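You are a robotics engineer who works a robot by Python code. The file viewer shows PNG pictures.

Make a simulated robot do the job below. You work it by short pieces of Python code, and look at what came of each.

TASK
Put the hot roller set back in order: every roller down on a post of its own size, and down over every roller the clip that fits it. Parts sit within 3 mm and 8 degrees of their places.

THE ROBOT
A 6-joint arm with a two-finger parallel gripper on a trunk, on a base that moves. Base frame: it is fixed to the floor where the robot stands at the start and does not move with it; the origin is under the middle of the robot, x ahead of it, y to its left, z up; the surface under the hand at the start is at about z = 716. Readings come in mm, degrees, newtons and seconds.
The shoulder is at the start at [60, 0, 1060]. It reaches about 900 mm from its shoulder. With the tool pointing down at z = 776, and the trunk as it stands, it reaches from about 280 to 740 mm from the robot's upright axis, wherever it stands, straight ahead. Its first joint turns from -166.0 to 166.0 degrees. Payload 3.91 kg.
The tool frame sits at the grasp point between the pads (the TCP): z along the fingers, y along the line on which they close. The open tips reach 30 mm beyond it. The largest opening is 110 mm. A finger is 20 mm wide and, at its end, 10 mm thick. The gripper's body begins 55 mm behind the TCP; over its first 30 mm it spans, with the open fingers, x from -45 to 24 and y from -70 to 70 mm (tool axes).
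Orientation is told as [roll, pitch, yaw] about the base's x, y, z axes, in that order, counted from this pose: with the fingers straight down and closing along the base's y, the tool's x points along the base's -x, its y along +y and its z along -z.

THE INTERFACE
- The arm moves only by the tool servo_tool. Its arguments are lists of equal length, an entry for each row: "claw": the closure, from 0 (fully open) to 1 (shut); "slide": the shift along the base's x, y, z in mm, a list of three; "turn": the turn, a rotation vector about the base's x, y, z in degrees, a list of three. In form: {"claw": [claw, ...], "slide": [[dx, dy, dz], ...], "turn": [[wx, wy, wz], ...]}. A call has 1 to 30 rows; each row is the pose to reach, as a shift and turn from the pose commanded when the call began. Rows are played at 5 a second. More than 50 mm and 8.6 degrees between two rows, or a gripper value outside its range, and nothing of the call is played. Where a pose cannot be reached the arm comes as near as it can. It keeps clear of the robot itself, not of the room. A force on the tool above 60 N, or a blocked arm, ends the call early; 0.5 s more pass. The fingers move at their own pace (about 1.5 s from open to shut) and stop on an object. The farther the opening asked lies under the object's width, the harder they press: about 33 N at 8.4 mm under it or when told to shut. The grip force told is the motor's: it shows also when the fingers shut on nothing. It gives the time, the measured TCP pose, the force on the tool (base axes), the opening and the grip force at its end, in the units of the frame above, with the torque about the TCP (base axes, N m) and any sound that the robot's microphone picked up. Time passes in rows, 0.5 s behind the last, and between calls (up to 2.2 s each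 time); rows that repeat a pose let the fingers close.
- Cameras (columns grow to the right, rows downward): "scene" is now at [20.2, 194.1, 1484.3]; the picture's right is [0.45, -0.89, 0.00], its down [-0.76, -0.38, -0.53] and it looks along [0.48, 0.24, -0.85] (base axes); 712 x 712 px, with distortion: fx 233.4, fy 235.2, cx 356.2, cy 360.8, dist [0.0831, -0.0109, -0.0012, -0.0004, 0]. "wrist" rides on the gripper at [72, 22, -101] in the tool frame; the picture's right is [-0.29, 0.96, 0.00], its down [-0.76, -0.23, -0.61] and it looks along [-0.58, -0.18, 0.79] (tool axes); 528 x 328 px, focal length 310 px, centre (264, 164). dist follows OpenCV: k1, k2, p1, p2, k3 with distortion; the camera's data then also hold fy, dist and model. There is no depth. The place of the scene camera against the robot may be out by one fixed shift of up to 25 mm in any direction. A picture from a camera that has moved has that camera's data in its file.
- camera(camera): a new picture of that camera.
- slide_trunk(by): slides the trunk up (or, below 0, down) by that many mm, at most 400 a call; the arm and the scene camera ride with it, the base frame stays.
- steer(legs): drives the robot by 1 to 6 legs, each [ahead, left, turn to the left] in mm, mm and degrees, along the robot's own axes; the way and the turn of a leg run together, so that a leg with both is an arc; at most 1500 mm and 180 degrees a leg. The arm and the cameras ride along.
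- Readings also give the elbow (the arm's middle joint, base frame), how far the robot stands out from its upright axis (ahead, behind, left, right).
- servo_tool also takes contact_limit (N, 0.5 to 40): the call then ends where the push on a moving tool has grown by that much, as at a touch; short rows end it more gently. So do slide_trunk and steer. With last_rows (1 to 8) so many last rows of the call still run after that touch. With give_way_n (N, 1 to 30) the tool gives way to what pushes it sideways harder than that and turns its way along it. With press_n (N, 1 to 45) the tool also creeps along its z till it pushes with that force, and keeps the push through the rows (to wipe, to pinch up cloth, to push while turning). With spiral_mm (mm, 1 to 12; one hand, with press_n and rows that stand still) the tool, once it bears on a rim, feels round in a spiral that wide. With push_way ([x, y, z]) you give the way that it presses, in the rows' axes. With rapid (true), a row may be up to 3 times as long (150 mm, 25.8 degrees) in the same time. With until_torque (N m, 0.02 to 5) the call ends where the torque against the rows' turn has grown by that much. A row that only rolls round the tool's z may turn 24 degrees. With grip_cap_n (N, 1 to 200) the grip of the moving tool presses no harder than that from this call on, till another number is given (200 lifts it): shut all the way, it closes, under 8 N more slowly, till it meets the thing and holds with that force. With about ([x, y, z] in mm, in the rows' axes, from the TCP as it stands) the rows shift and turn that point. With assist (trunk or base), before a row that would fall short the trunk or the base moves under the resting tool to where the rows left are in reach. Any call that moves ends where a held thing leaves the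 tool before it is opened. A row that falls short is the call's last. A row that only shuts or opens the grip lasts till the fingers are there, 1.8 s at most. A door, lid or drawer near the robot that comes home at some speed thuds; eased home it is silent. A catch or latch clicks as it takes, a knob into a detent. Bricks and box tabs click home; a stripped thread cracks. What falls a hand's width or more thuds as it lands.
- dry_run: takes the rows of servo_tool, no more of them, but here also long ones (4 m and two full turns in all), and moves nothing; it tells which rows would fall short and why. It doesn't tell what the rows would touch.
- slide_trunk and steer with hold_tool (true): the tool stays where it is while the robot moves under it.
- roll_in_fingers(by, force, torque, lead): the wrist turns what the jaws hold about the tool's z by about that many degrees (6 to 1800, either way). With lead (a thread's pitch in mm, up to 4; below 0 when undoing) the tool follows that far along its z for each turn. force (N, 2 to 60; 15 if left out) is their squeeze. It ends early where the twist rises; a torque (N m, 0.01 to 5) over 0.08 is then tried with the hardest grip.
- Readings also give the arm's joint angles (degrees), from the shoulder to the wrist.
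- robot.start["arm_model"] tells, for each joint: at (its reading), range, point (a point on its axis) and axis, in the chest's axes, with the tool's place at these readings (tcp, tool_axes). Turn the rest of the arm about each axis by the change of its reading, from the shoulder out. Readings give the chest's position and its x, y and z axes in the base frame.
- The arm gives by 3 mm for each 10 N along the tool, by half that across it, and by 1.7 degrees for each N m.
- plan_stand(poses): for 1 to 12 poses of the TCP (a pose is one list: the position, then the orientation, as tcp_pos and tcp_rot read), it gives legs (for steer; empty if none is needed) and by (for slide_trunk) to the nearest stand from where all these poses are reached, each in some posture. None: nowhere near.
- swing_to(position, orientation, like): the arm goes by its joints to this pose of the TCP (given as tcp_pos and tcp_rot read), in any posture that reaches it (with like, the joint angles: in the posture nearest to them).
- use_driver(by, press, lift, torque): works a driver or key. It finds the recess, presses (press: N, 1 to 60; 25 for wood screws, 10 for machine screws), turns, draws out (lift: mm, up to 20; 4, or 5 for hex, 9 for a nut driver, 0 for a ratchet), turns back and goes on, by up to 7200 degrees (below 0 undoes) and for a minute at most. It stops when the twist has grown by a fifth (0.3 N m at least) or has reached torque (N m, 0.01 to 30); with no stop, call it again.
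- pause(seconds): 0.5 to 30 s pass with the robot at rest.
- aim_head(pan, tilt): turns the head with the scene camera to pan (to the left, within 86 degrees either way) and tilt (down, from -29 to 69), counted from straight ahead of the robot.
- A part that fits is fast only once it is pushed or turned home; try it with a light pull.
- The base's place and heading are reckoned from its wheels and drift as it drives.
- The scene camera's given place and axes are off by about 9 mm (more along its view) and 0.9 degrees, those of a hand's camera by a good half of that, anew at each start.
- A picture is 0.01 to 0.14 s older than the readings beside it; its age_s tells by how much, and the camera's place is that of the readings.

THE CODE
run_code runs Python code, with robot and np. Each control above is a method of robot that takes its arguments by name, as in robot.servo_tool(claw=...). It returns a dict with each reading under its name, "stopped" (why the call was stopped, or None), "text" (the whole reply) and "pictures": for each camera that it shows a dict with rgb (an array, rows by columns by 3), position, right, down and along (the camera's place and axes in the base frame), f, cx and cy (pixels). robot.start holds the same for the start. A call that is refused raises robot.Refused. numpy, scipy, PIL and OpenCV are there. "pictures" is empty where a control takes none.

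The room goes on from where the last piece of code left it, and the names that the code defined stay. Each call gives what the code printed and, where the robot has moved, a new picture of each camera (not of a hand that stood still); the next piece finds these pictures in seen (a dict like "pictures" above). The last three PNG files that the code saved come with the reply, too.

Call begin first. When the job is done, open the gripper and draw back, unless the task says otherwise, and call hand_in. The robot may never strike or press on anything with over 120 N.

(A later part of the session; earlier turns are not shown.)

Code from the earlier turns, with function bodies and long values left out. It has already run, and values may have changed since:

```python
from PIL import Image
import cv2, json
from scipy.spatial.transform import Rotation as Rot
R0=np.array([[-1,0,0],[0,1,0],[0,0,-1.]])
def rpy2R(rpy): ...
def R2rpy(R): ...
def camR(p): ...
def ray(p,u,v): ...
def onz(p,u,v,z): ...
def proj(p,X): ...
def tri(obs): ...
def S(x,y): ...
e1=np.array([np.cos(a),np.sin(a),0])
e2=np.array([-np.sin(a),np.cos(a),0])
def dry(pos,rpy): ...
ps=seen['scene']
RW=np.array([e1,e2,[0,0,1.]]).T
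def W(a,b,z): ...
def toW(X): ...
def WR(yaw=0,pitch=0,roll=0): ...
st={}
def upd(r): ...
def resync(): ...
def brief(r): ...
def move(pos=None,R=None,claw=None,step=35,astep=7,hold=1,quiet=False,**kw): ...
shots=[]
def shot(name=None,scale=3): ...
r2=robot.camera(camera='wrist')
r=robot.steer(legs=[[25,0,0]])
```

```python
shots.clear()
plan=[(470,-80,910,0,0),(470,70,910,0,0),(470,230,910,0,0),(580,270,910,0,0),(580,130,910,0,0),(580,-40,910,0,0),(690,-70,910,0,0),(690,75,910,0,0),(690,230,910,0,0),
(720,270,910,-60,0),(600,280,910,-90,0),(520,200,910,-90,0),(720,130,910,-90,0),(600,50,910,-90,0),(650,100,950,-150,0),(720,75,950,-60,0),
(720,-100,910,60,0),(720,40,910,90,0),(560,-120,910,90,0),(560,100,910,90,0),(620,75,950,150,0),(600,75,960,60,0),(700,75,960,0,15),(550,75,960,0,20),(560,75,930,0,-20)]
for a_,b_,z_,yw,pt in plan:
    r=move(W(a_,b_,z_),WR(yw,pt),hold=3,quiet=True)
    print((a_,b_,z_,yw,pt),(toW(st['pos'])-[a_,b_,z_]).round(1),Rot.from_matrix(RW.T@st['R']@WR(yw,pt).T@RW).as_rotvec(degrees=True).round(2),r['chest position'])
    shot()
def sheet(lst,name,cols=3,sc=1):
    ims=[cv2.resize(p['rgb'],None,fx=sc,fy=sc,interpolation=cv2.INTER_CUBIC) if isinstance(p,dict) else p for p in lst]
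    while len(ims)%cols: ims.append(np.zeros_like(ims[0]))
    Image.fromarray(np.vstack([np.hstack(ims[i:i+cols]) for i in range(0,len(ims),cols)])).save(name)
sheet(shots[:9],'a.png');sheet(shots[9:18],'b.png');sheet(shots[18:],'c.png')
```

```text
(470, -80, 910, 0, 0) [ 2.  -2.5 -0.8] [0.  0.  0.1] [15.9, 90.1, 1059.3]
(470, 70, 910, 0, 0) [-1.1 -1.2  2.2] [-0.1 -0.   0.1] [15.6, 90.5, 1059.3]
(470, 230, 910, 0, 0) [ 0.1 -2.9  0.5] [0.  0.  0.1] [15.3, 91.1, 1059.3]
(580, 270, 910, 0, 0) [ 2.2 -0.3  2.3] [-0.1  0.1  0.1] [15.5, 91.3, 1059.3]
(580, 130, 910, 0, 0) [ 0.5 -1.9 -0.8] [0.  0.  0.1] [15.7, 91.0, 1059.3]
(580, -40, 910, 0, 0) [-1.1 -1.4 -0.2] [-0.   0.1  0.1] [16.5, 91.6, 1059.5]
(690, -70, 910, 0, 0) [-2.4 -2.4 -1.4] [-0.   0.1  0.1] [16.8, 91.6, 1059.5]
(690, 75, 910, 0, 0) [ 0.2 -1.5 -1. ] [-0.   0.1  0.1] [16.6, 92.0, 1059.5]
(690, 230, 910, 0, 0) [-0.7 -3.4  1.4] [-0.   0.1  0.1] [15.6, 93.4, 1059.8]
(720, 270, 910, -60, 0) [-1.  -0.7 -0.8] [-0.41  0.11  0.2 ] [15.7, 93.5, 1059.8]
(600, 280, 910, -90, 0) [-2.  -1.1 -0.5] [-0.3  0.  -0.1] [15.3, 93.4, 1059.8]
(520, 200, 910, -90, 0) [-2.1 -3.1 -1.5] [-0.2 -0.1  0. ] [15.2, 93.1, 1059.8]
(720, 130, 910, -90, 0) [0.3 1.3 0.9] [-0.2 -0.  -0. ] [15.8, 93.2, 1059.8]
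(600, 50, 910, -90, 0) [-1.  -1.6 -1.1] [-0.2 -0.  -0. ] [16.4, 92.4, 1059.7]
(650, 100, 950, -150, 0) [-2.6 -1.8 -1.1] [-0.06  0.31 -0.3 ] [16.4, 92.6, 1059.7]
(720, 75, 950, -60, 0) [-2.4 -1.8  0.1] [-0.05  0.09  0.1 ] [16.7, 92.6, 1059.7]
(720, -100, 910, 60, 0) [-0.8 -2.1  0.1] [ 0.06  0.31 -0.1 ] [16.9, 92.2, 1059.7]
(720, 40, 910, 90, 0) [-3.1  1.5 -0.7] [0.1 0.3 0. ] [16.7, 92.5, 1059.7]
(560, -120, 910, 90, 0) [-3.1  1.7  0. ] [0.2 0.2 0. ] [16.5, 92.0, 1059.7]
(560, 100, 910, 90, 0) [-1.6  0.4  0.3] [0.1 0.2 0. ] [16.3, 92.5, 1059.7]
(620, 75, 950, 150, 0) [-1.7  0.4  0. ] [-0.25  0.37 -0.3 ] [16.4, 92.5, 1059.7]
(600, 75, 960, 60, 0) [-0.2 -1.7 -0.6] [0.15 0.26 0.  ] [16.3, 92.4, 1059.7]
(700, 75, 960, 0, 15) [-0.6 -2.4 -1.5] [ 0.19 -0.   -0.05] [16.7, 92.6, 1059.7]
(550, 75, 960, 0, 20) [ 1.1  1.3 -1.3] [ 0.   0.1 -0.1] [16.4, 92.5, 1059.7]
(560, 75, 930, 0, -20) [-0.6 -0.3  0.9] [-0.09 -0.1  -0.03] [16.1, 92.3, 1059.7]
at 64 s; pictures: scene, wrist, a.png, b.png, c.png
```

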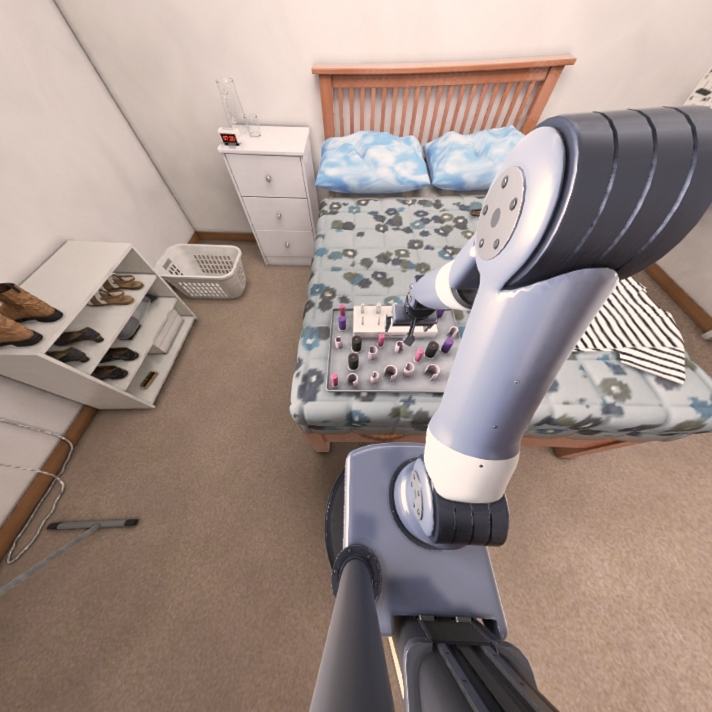

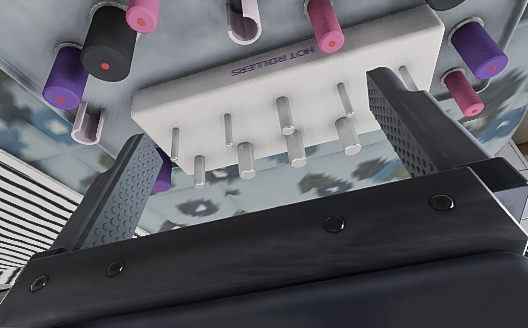

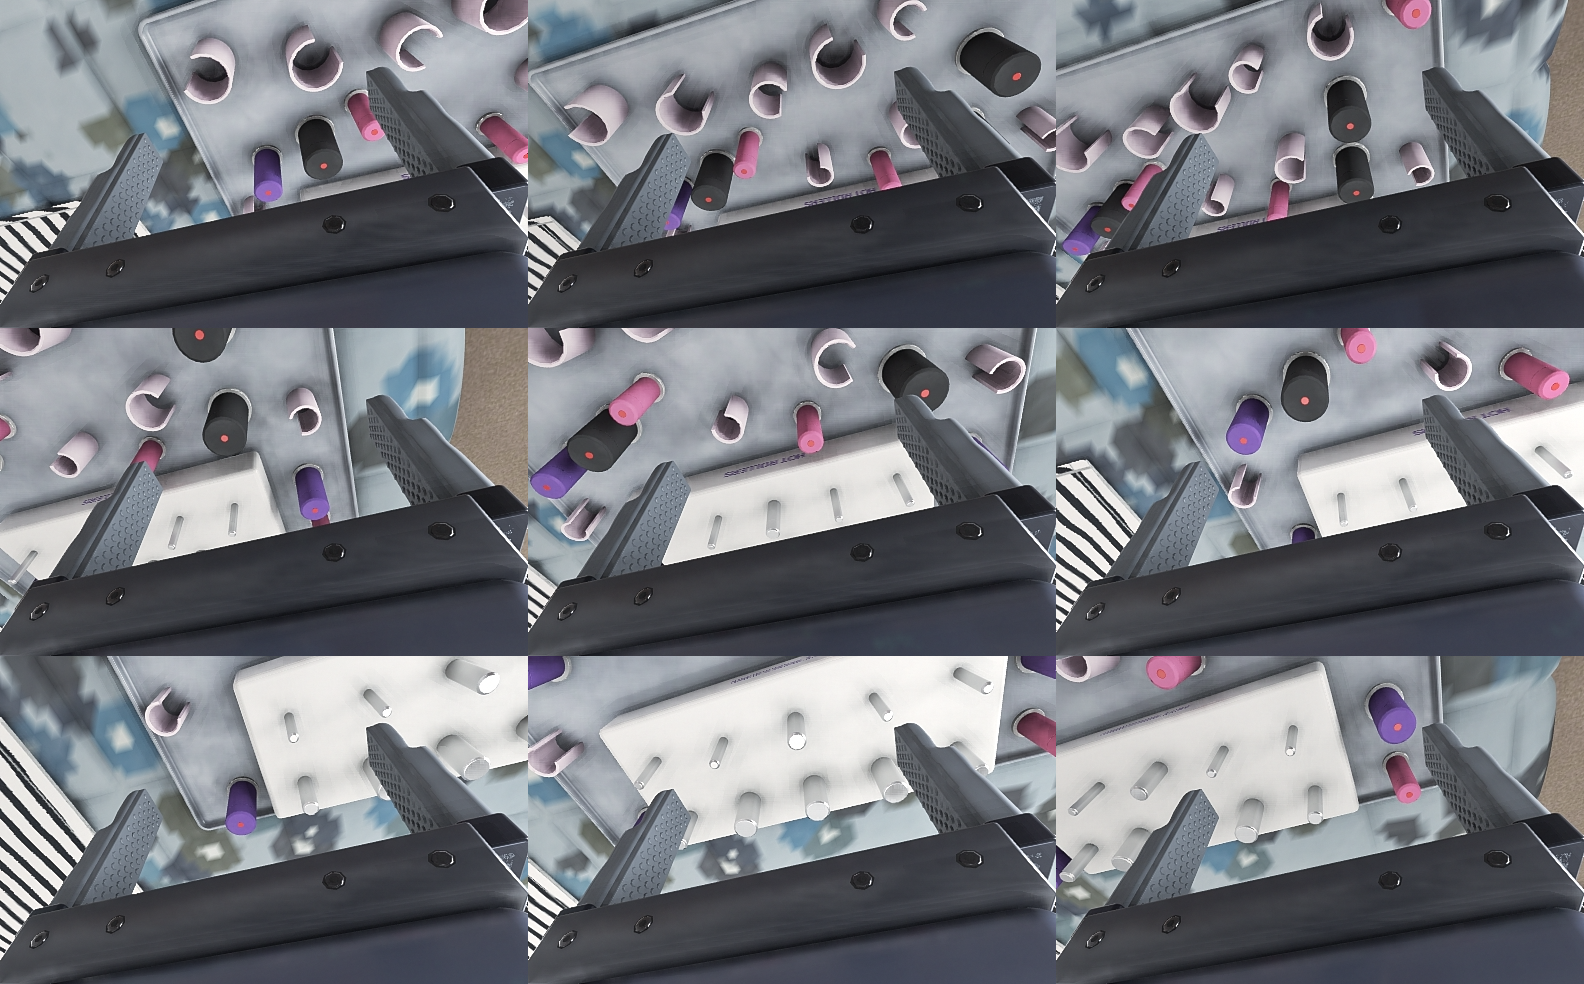

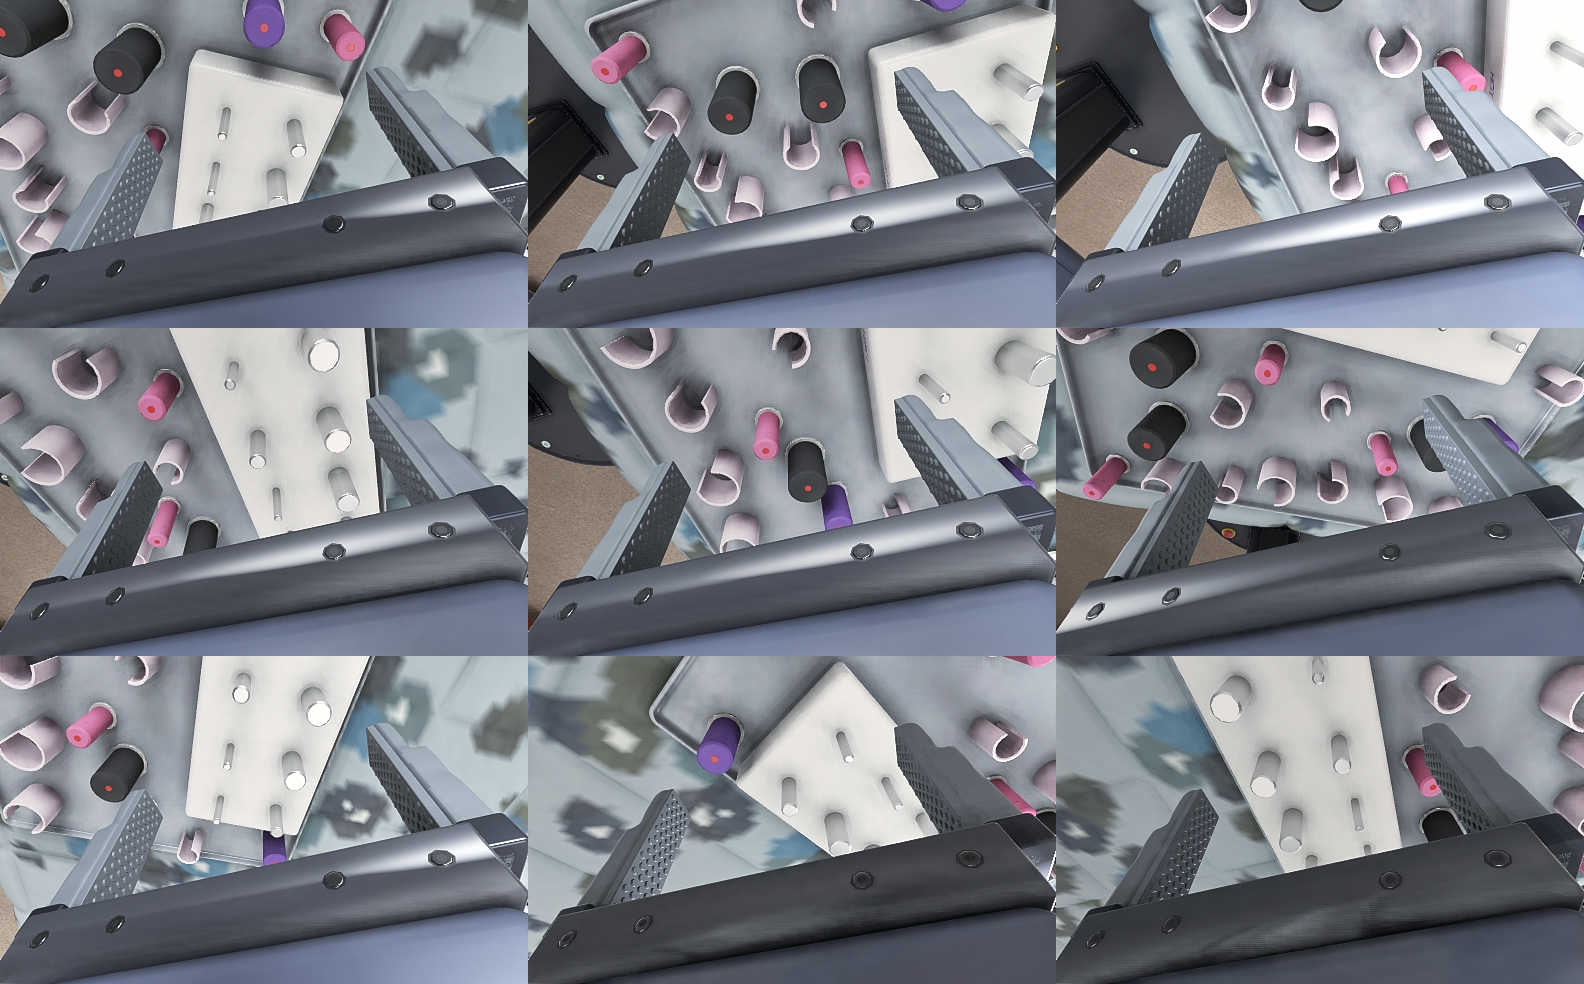

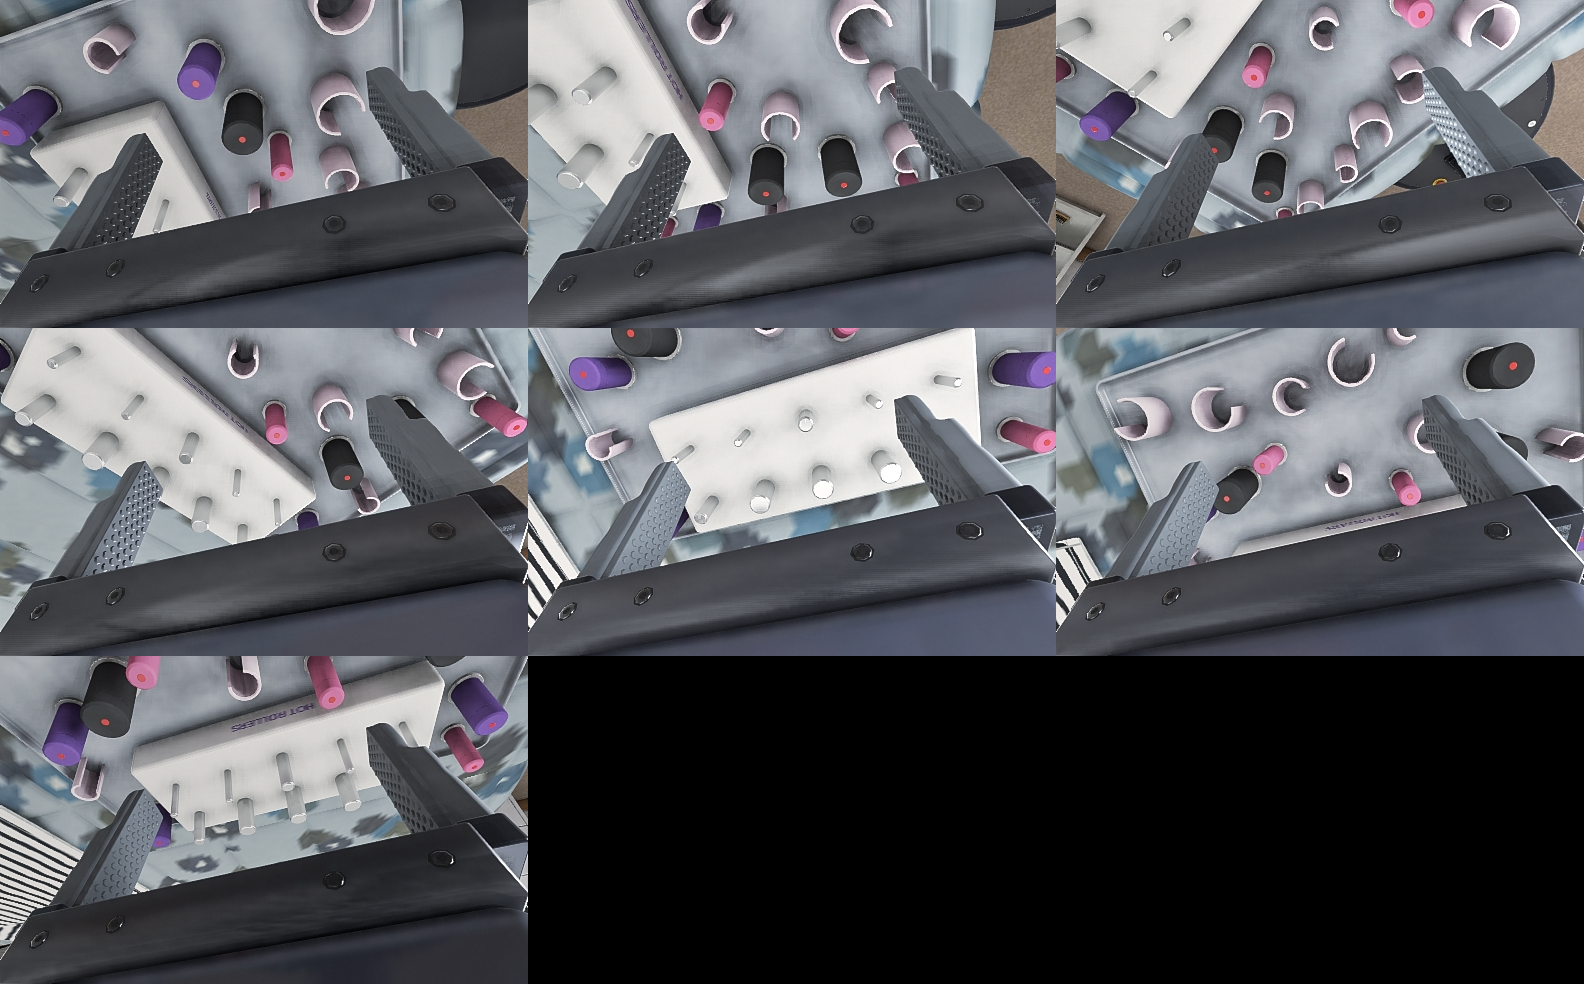

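```python
from scipy import ndimage as ndi
from scipy.optimize import least_squares
for p,(a_,b_,z_,yw,pt) in zip(shots,plan):
    p['cpos']=W(a_,b_,z_);p['cR']=WR(yw,pt)
    print((p['R'].T@(p['position']-p['tcp'])).round(2),Rot.from_matrix(p['R'].T@camR(p).T).as_rotvec(degrees=True).round(2),p['f'],p['age_s'])
def dots(p):
    I=p['rgb'].astype(float);R_,G,B=I[...,0],I[...,1],I[...,2]
    m=(R_>130)&(R_-G>70)&(B-G<0.22*(R_-G))&(G-B<25)
    l,n=ndi.label(m);out=[]
    for i in range(1,n+1):
        yy,xx=np.nonzero(l==i)
        if 8<=len(yy)<150 and yy.min()>0 and xx.min()>0 and xx.max()<527 and np.ptp(xx)<15 and np.ptp(yy)<15: out.append((xx.mean(),yy.mean(),len(yy)))
    return out
allp=[]
for k,p in enumerate(shots):
    for u,v,n in dots(p):
        allp.append((k,u,v,n,*toW(onz(p,u,v,785))[:2]))
allp=np.array(allp)
from scipy.cluster.hierarchy import fclusterdata
cl=fclusterdata(allp[:,4:6],15,criterion='distance')
for c in np.unique(cl):
    q=allp[cl==c]
    X=toW(tri([(shots[int(k)],u,v) for k,u,v in q[:,:3]])) if len(q)>1 else q[0,4:]
    print(c,len(q),X.round(1),q[:,0].astype(int))
```

```text
[  72.21   21.24 -102.2 ] [-25.75 -34.74 102.55] 309.5 0.024
[  71.21   22.02 -102.54] [-25.77 -34.68 102.63] 309.5 0.024
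[  70.97   23.42 -101.9 ] [-25.74 -34.79 102.61] 309.5 0.025
[  72.81   21.58 -102.61] [-25.89 -34.75 102.61] 309.5 0.025
[  72.31   21.73 -102.9 ] [-25.77 -34.73 102.52] 309.5 0.025
[  70.85   20.52 -103.18] [-25.75 -34.75 102.61] 309.5 0.042
[  72.55   22.53 -101.57] [-25.93 -34.77 102.6 ] 309.5 0.026
[  72.     21.6  -102.47] [-25.63 -34.77 102.64] 309.5 0.026
[  71.41   23.32 -101.48] [-25.85 -34.89 102.51] 309.5 0.043
[  71.17   21.34 -103.79] [-25.87 -34.58 102.62] 309.5 0.027
[  70.29   21.52 -102.07] [-25.65 -34.72 102.49] 309.5 0.027
[  71.23   21.76 -102.91] [-25.67 -34.93 102.56] 309.5 0.028
[  70.93   21.76 -100.65] [-25.63 -34.83 102.54] 309.5 0.028
[  70.78   21.59 -102.75] [-25.72 -34.78 102.47] 309.5 0.028
[  72.31   21.03 -101.92] [-25.84 -34.45 102.45] 309.5 0.029
[  72.95   21.72 -102.74] [-25.72 -34.93 102.58] 309.5 0.029
[  72.74   22.77 -100.96] [-25.71 -34.75 102.56] 309.5 0.03
[  71.39   21.44 -101.71] [-25.74 -34.91 102.4 ] 309.5 0.031
[  72.73   22.74 -102.08] [-25.72 -34.79 102.49] 309.5 0.031
[  72.37   22.49 -101.95] [-25.69 -34.95 102.55] 309.5 0.031
[  72.5    22.77 -100.8 ] [-25.67 -34.75 102.57] 309.5 0.032
[  71.81   22.76 -101.58] [-25.79 -34.66 102.64] 309.5 0.032
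[  71.84   21.65 -102.63] [-25.78 -34.68 102.61] 309.5 0.033
[  72.92   20.91 -102.06] [-25.8  -34.73 102.62] 309.5 0.033
[  72.27   22.79 -101.45] [-25.6  -34.68 102.61] 309.5 0.034
1 3 [ 783.  -122.6  786. ] [ 6 16 18]
2 5 [ 607.1 -115.9  783.6] [ 4  5 18 22 24]
3 11 [587.2 -55.8 782. ] [ 0  1  2  4  5 13 15 18 22 23 24]
4 13 [563.7  -3.8 780.7] [ 0  1  2  4  5 12 13 14 15 18 20 23 24]
5 4 [785.3 283.3 775.3] [ 8  9 22 24]
6 5 [718.9 282.6 781.4] [ 3  8  9 20 22]
7 4 [464.6 304.9 781.4] [ 2 10 14 21]
8 13 [634.3 132.6 778.8] [ 4  5  8 10 11 12 14 17 19 20 21 23 24]
9 9 [617.8 226.8 781.5] [ 2  3  4  9 10 14 19 20 21]
10 8 [539.1 239.  779.9] [ 1  2  3 10 14 19 20 23]
at 64 s; pictures: none, as the robot has not moved
```

```python
def refine(p,u,v,n):
    I=p['rgb'].astype(float);r0=np.sqrt(n/np.pi)
    yy,xx=np.mgrid[0:328,0:528]
    for it in range(3):
        d=np.hypot(xx-u,yy-v)
        ci=np.median(I[d<max(1.2,r0*0.6)],0);co=np.median(I[(d>r0+1.8)&(d<r0+3.3)],0)
        m=d<r0+2.2
        w=np.clip(((I[m]-co)@(ci-co))/np.sum((ci-co)**2),0,1);w=np.clip((w-.2)/.6,0,1)
        u,v=(w@xx[m])/w.sum(),(w@yy[m])/w.sum()
    return u,v
obs=[]
for (k,u,v,n,_,_),c in zip(allp,cl):
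    u2,v2=refine(shots[int(k)],u,v,n);obs.append((int(k),c-1,u2,v2))
obs=np.array(obs);K=obs[:,0].astype(int);J=obs[:,1].astype(int)
X0=np.array([tri([(shots[int(k)],u,v) for k,_,u,v in obs[J==j]]) for j in range(10)])
t0=np.array([71.8,22.0,-102.1]);r0=np.array([-25.75,-34.76,102.56])
def BA(src,sp,sr,verbose=True):
    N=len(shots)
    P=np.array([src(p)[0] for p in shots]);Rs=np.array([src(p)[1] for p in shots])
    def f(x,raw=False):
        t=t0+x[:3];Rc=Rot.from_rotvec(x[3:6],degrees=True).as_matrix()@Rot.from_rotvec(r0,degrees=True).as_matrix()
        ff=309.5+x[6];cx=264+x[7];cy=164+x[8];k1=x[9]/100
        X=X0+x[10:40].reshape(10,3);d=x[40:].reshape(N,6)
        Rt=Rot.from_rotvec(d[:,3:],degrees=True).as_matrix()@Rs
        C=P+d[:,:3]+Rt@t;RR=Rt@Rc
        c=np.einsum('nij,ni->nj',RR[K],X[J]-C[K]);xy=c[:,:2]/c[:,2:];xy=xy*(1+k1*(xy**2).sum(1,keepdims=True))
        e=np.c_[cx+ff*xy[:,0],cy+ff*xy[:,1]]-obs[:,2:]
        if raw: return e,t,Rc,ff,X,d
        return np.r_[e.ravel()/0.25,d[:,:3].ravel()/sp,d[:,3:].ravel()/sr,x[6]/3,x[7]/2,x[8]/2,x[9]/2]
    o=least_squares(f,np.zeros(40+6*N),loss='soft_l1',f_scale=2)
    e,t,Rc,ff,X,d=f(o.x,True)
    cov=np.linalg.inv(o.jac.T@o.jac)
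    print('cost',o.cost.round(1),'rms',e.std().round(2),'x',o.x[:10].round(2),'sd',np.sqrt(np.diag(cov))[:10].round(2),'dpose',d.std(0).round(2))
    return o,e,t,Rc,ff,X,d
Rc0=Rot.from_rotvec(r0,degrees=True).as_matrix()
def src_cam(p):
    R=camR(p).T@Rc0.T;return p['position']-R@t0,R
for nm,src in dict(tcp=lambda p:(p['tcp'],p['R']),cmd=lambda p:(p['cpos'],p['cR']),cam=src_cam).items():
    print(nm);res=BA(src,0.7,0.1)
print(toW(res[5]).round(1))
```

```text
tcp
cost 19.0 rms 0.06 x [ 1.34  3.15 -5.01 -0.66 -0.33 -0.4   0.29 -0.25  0.21  0.13] sd [1.02 0.62 1.9  0.08 0.22 0.09 1.56 0.61 1.23 0.21] dpose [0.43 0.47 0.38 0.02 0.02 0.02]
cmd
cost 43.6 rms 0.08 x [ 2.1   2.25 -6.61 -0.68 -0.73 -0.59  0.92 -0.43  0.8   0.1 ] sd [1.06 0.62 1.9  0.08 0.23 0.1  1.59 0.61 1.26 0.22] dpose [0.7  0.81 0.56 0.03 0.03 0.05]
cam
cost 21.3 rms 0.06 x [ 2.24  3.05 -4.59 -0.59 -0.55 -0.42  0.06 -0.4   0.4   0.03] sd [1.02 0.62 1.95 0.08 0.23 0.09 1.57 0.61 1.25 0.21] dpose [0.53 0.41 0.42 0.03 0.03 0.03]
[[ 785.5 -118.2  782.2]
 [ 608.1 -112.   783.1]
 [ 590.1  -51.5  783. ]
 [ 565.6   -1.8  782.7]
 [ 786.1  290.1  782.8]
 [ 720.1  288.4  782.8]
 [ 462.8  306.   782.9]
 [ 634.3  134.9  782.7]
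 [ 617.5  229.7  782.9]
 [ 538.   241.6  782.9]]
at 64 s; pictures: none, as the robot has not moved
```

```python
def src_avg(p):
    P,R=src_cam(p);return (P+p['tcp'])/2,Rot.from_matrix([R,p['R']]).mean().as_matrix()
o,e,tC,RC,FF,XD,dd=BA(src_avg,0.5,0.06)
CX,CY=264+o.x[7],164+o.x[8]
print(toW(XD).round(1),tC,FF,CX,CY)
def mkcam(p,P,R):  # camera in work frame
    return dict(rgb=p['rgb'],position=toW(P+R@tC),**dict(zip(('right','down','along'),(RW.T@R@RC).T)),f=FF,cx=CX,cy=CY,tcp=toW(P),Rt=RW.T@R)
cams=[]
for p,d in zip(shots,dd):
    P,R=src_avg(p);cams.append(mkcam(p,P+d[:3],Rot.from_rotvec(d[3:],degrees=True).as_matrix()@R))
# mask of the gripper (fully open)
gm=np.zeros((328,528),np.uint8)
cv2.fillPoly(gm,[np.array([(0,310),(28,252),(48,246),(95,172),(110,162),(127,133),(146,130),(165,163),(142,210),(136,234),(408,176),(367,104),(365,68),(385,64),(412,86),(432,89),(494,155),(512,155),(528,170),(528,328),(0,328)])],1)
def ortho(c,a0,b0,z,h=30,res=0.2,mask=None):
    n=int(2*h/res);g=(np.arange(n)-n/2+.5)*res
    A,B=np.meshgrid(a0-g,b0-g,indexing='ij')
    uv=proj(c,np.c_[A.ravel(),B.ravel(),np.full(A.size,z)]).reshape(n,n,2).astype(np.float32)
    return cv2.remap(c['rgb'],uv[...,0],uv[...,1],cv2.INTER_CUBIC)
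def vis(c,X,m=6,mask=None):
    mask=gm if mask is None else mask
    u,v=proj(c,X)[0]
    if (np.array(X)-c['position'])@c['along']<10 or not(m<=u<528-m and m<=v<328-m): return False
    return not mask[int(v)-m:int(v)+m+1,int(u)-m:int(u)+m+1].any()
print(tri([(cams[7],797-528,741-656),(cams[22],806-528,424-328),(cams[12],257,461-328),(cams[17],1343-1056,765-656)]))
print(tri([(cams[7],818-528,811-656),(cams[22],822-528,489-328),(cams[12],337,441-328),(cams[17],1265-1056,785-656)]))
sheet([cams[7],cams[22]],'a.png',1,3)
```

```text
cost 22.5 rms 0.06 x [ 1.87  3.19 -4.91 -0.61 -0.46 -0.4   0.37 -0.32  0.45  0.08] sd [0.89 0.52 1.54 0.07 0.2  0.07 1.4  0.53 1.11 0.19] dpose [0.4  0.32 0.28 0.02 0.01 0.01]
[[ 785.6 -118.   782.2]
 [ 608.2 -111.6  783. ]
 [ 590.1  -51.1  782.9]
 [ 565.7   -1.5  782.8]
 [ 785.9  290.1  782.8]
 [ 720.1  288.5  782.7]
 [ 463.   306.1  782.7]
 [ 634.4  135.   782.8]
 [ 617.6  229.8  782.8]
 [ 538.3  241.8  782.8]] [  73.66580022   25.19159622 -107.00907158] 309.87373007867666 263.6823132755208 164.4474773284109
[704.55338935  78.8685029  806.32190043]
[768.1938107   78.21651483 806.43380952]
at 64 s; pictures: a.png
```

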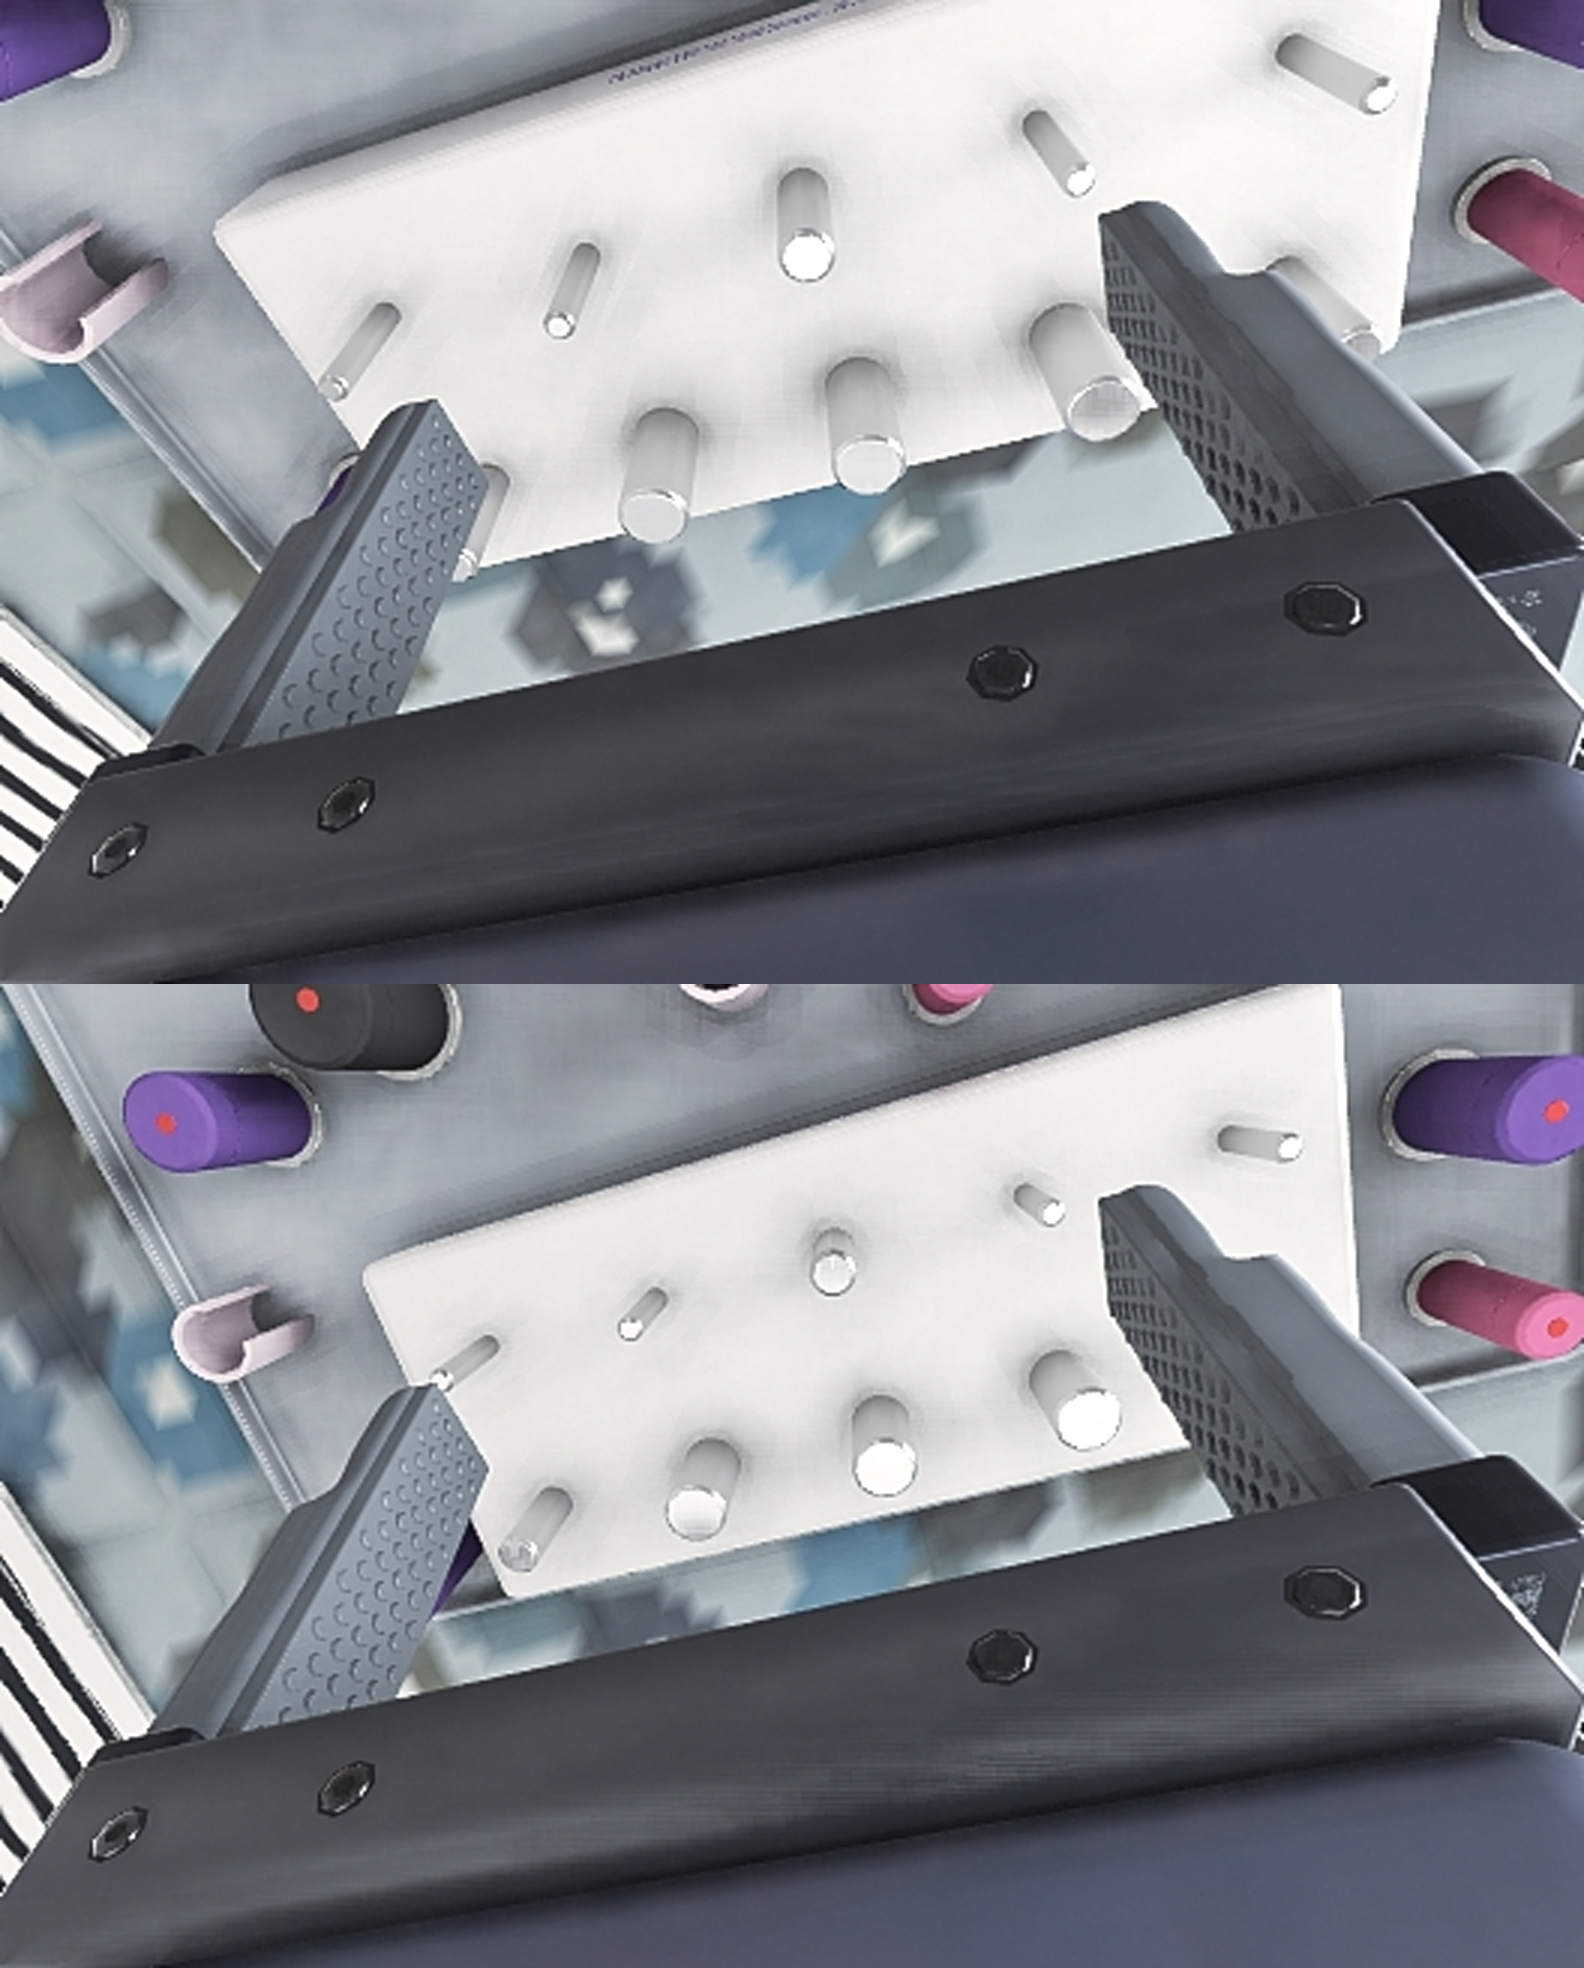

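```python
ZP=806.3
g0=np.array([704.5,78.9]);ang=np.radians(-0.6)
def grid(i,j,g0=g0,ang=ang,pa=64,pb=64): return g0+i*pa*np.array([np.cos(ang),np.sin(ang)])+j*pb*np.array([-np.sin(ang),np.cos(ang)])
rows=[]
for i in (1,0):
  for j in (2,1,0,-1,-2):
    a_,b_=grid(i,j);L=[]
    for k,c in enumerate(cams):
        if vis(c,[a_,b_,ZP],8):
            o_=ortho(c,a_,b_,ZP,13,0.2);o_=np.clip((o_.astype(float)-120)*1.9,0,255).astype(np.uint8)
            cv2.drawMarker(o_,(65,65),(255,0,0),cv2.MARKER_CROSS,8,1);cv2.putText(o_,str(k),(2,12),0,.45,(0,0,255));L.append(o_)
    L=L[:12]
    while len(L)<12:L.append(np.zeros((130,130,3),np.uint8))
    rows.append(np.hstack(L))
Image.fromarray(np.vstack(rows)).save('a.png')
```

```text
at 64 s; pictures: a.png
```

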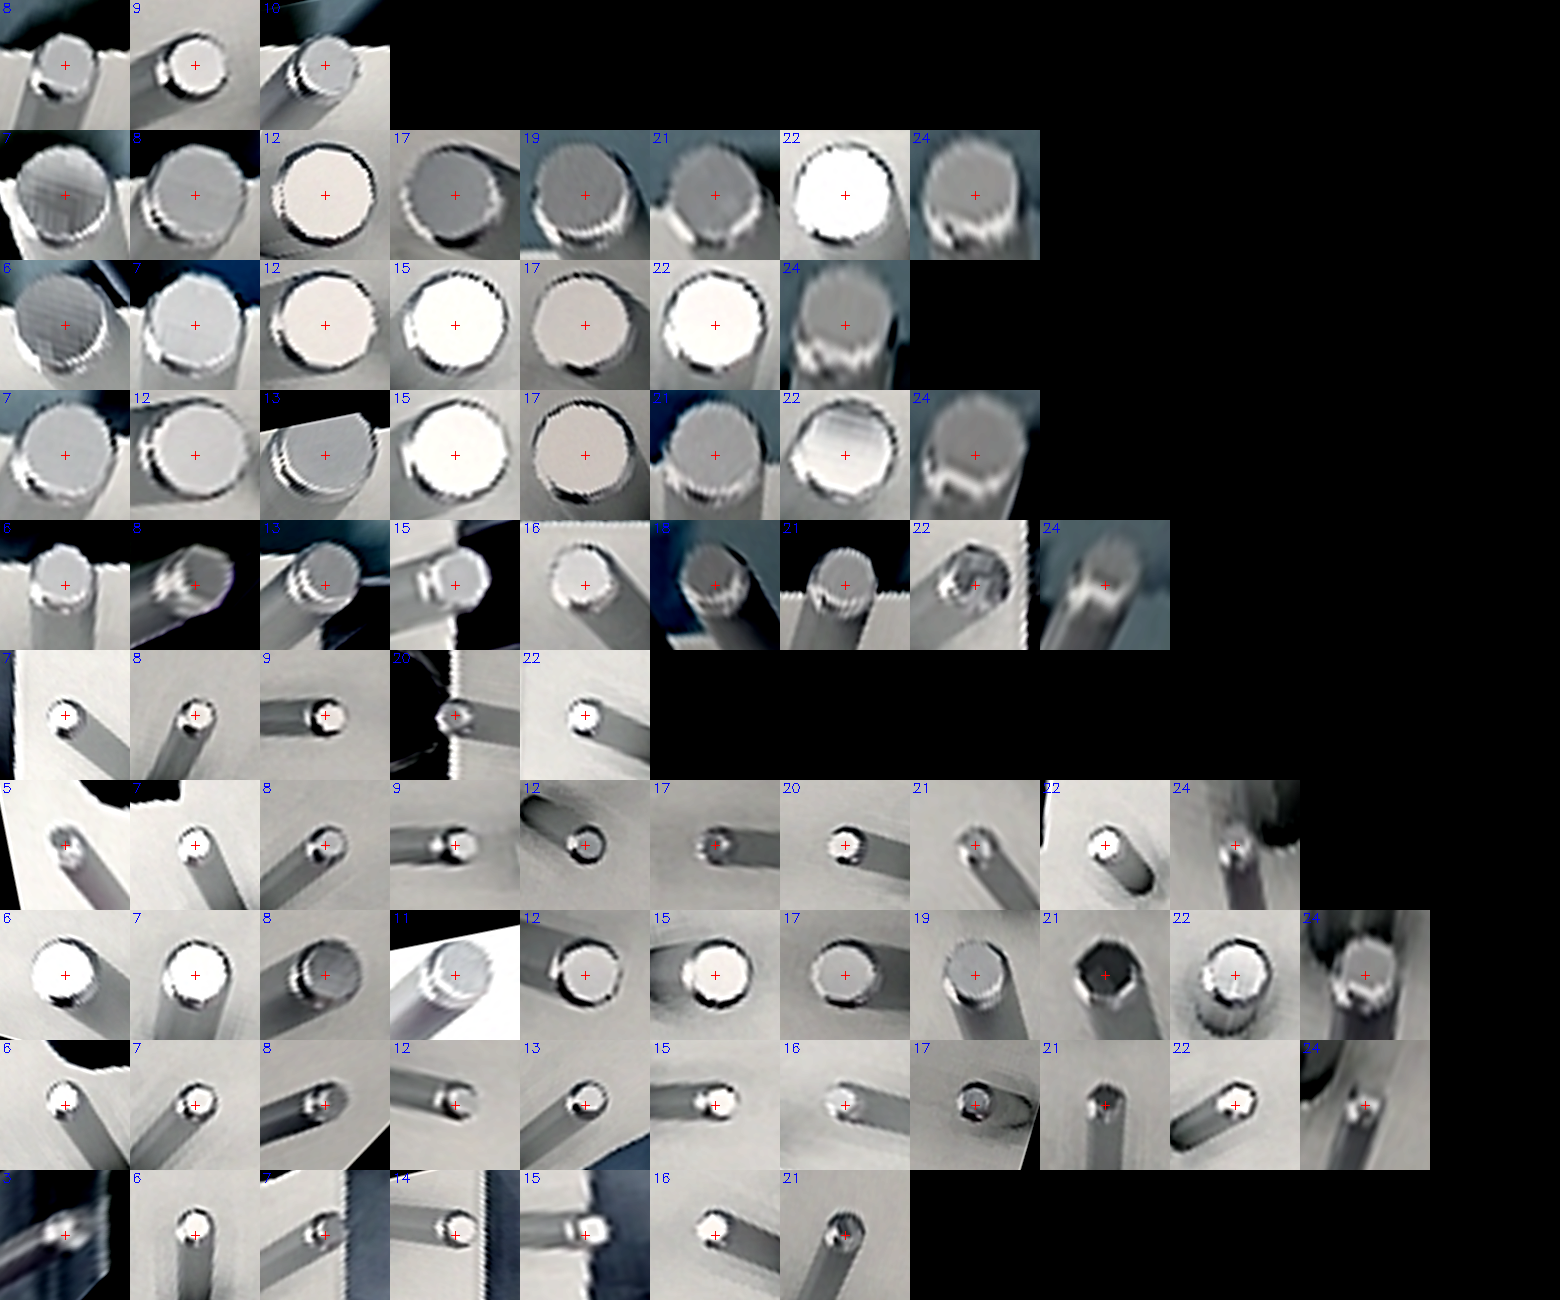

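```python
print(tri([(cams[23],1352-1056,361-328),(cams[1],836-528,63),(cams[2],1193-1056,106)]))
def mosaic(z,cs,a0=630,b0=85,h=280,res=0.5,mask=None):
    mask=gm if mask is None else mask
    n=int(2*h/res);g=(np.arange(n)-n/2+.5)*res
    A,B=np.meshgrid(a0-g,b0-g,indexing='ij');X=np.c_[A.ravel(),B.ravel(),np.full(A.size,z)]
    St=[]
    for c in cs:
        uv=proj(c,X).reshape(n,n,2).astype(np.float32)
        I=cv2.remap(c['rgb'],uv[...,0],uv[...,1],cv2.INTER_LINEAR).astype(np.float32)
        M=cv2.remap(1-mask,uv[...,0],uv[...,1],cv2.INTER_NEAREST)>0
        D=X-c['position'];M&=((D@c['along'])>10).reshape(n,n);M&=(np.hypot(D[:,0],D[:,1])<-1.1*D[:,2]).reshape(n,n)
        I[~M]=np.nan;St.append(I)
    import warnings
    with warnings.catch_warnings():
        warnings.simplefilter('ignore');I=np.nan_to_num(np.nanmean(St,0)).astype(np.uint8)
    for a_ in range(int(a0-h)//50*50+50,int(a0+h),50): cv2.putText(I,str(a_),(2,int((a0+h-a_)/res)),0,.4,(255,255,0))
    for b_ in range(int(b0-h)//50*50+50,int(b0+h),50): cv2.putText(I,str(b_),(int((b0+h-b_)/res),12),0,.4,(255,255,0))
    return I
Image.fromarray(mosaic(762,cams)).save('a.png')
Image.fromarray(mosaic(722,cams)).save('b.png')
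```

```text
[493.30273935 108.55719307 760.10638386]
at 64 s; pictures: a.png, b.png
```

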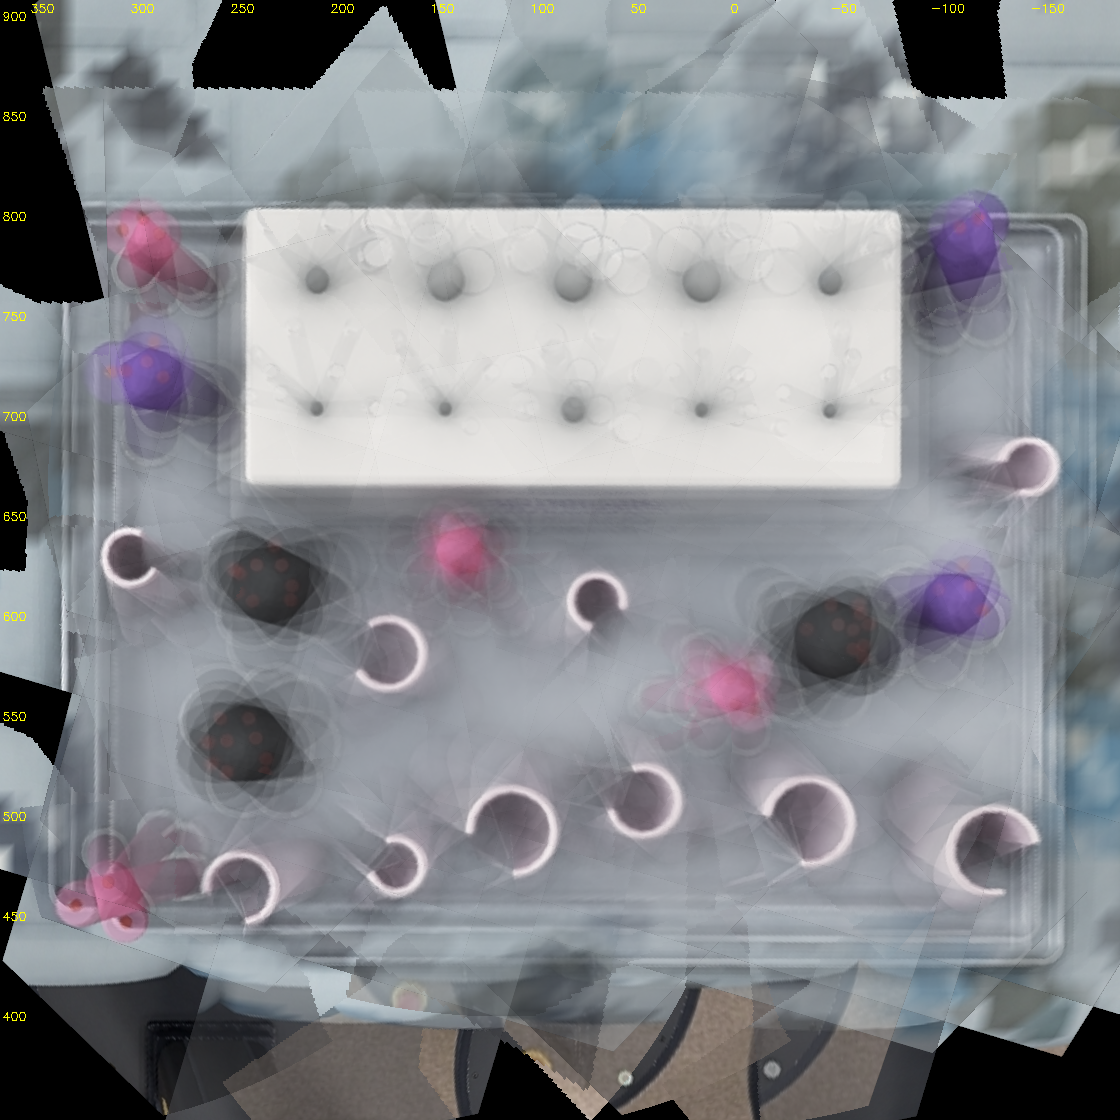

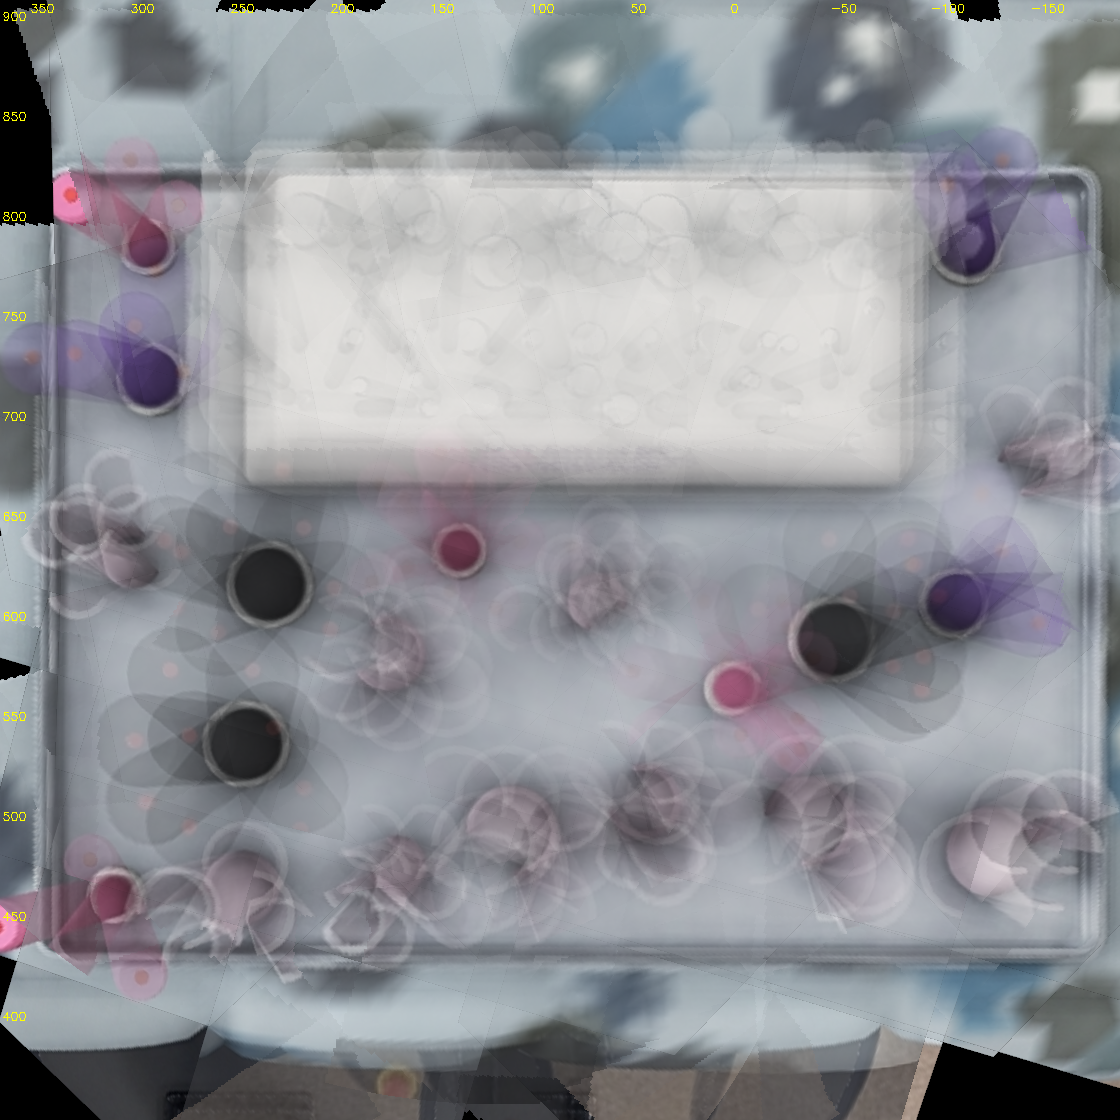

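```python
def px2w(x,y): return np.array([630+280-y*.5,85+280-x*.5])
clip0=[(129,557,14),(597,601,14),(1030,466,14),(397,865,14),(388,654,17.5),(644,800,17.5),(241,887,17.5),(512,831,21.5),(810,820,21.5),(993,850,21.5)]
from scipy.optimize import minimize
def samp(c,X,ch=None):
    uv=proj(c,X);G=c.setdefault('gray',c['rgb'].astype(np.float32).mean(2))
    ok=(uv[:,0]>1)&(uv[:,0]<526)&(uv[:,1]>1)&(uv[:,1]<326)
    ui=np.clip(uv.round().astype(int),0,[527,327]);ok&=gm[ui[:,1],ui[:,0]]==0
    return ndi.map_coordinates(G,[uv[:,1],uv[:,0]],order=1,mode='nearest'),ok
TH=np.radians(np.arange(0,360,3.))
def circ(a_,b_,z,r_,th=TH): return np.c_[a_+r_*np.cos(th),b_+r_*np.sin(th),np.full(len(th),z)]
def rimscore(x,cs,per=False):
    S_=np.zeros(len(TH));N_=np.zeros(len(TH))
    for c in cs:
        m,o1=samp(c,circ(*x[:3],x[3]));i_,o2=samp(c,circ(*x[:3],x[3]-2));u_,o3=samp(c,circ(*x[:3],x[3]+2))
        ok=o1&o2&o3;S_+=np.where(ok,m-(i_+u_)/2,0);N_+=ok
    return S_/np.maximum(N_,1) if per else S_.sum()/N_.sum()
clips=[];tiles=[]
for x,y,r_ in clip0:
    a_,b_=px2w(x,y)
    cs=[c for c in cams if vis(c,[a_,b_,762],3) and np.hypot(*(c['position'][:2]-[a_,b_]))<1.1*(c['position'][2]-762)]
    x0=np.array([a_,b_,762,r_])
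    o_=minimize(lambda x:-rimscore(x,cs),x0,method='Nelder-Mead',options=dict(initial_simplex=np.vstack([x0,x0+np.eye(4)*.7]),xatol=.01,fatol=.001))
    sc=rimscore(o_.x,cs,True);on=ndi.uniform_filter1d(sc,3,mode='wrap')>0.4*np.percentile(sc,60)
    gapd=np.degrees(np.angle(np.exp(1j*TH[~on]).sum()))
    clips.append(dict(x=o_.x,gap=gapd));print(len(clips)-1,o_.x.round(2),'gap dir',gapd.round(),'width',(~on).sum()*3,len(cs),round(-o_.fun))
    T=np.mean([ortho(c,*o_.x[:3],30,.2) for c in cs if vis(c,[a_,b_,762],18)] or [np.zeros((300,300,3))],0).astype(np.uint8);tiles.append(T)
sheet(tiles,'a.png',5)
# rollers at their top edge
tiles=[]
for X in toW(XD):
    cs=[c for c in cams if vis(c,X,8)]
    T=np.median([ortho(c,X[0],X[1],782.,30,.2) for c in cs],0).astype(np.uint8)
    for rr in (10.5,14,18): 
        for t_ in TH[::10]: cv2.circle(T,(int(150+rr*5*np.cos(t_)),int(150+rr*5*np.sin(t_))),1,(0,255,0),-1)
    tiles.append(T)
sheet(tiles,'b.png',5)
```

```text
0 [630.36 298.98 764.52  12.89] gap dir -71.0 width 84 6 74
1 [609.22  66.61 764.59  12.84] gap dir -149.0 width 84 17 66
2 [ 676.36 -148.29  764.84   13.07] gap dir 120.0 width 81 7 50
3 [477.47 166.71 764.43  12.98] gap dir 63.0 width 81 6 59
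4 [583.25 170.8  764.54  16.98] gap dir 76.0 width 84 11 61
5 [509.56  43.21 764.55  16.99] gap dir 62.0 width 84 10 58
6 [466.44 244.07 764.62  16.99] gap dir 144.0 width 87 6 71
7 [494.71 109.07 764.53  20.97] gap dir 136.0 width 84 10 58
8 [499.58 -39.24 764.56  21.02] gap dir 128.0 width 84 9 54
9 [ 484.32 -131.13  764.76   21.02] gap dir -123.0 width 87 3 55
at 64 s; pictures: a.png, b.png
```

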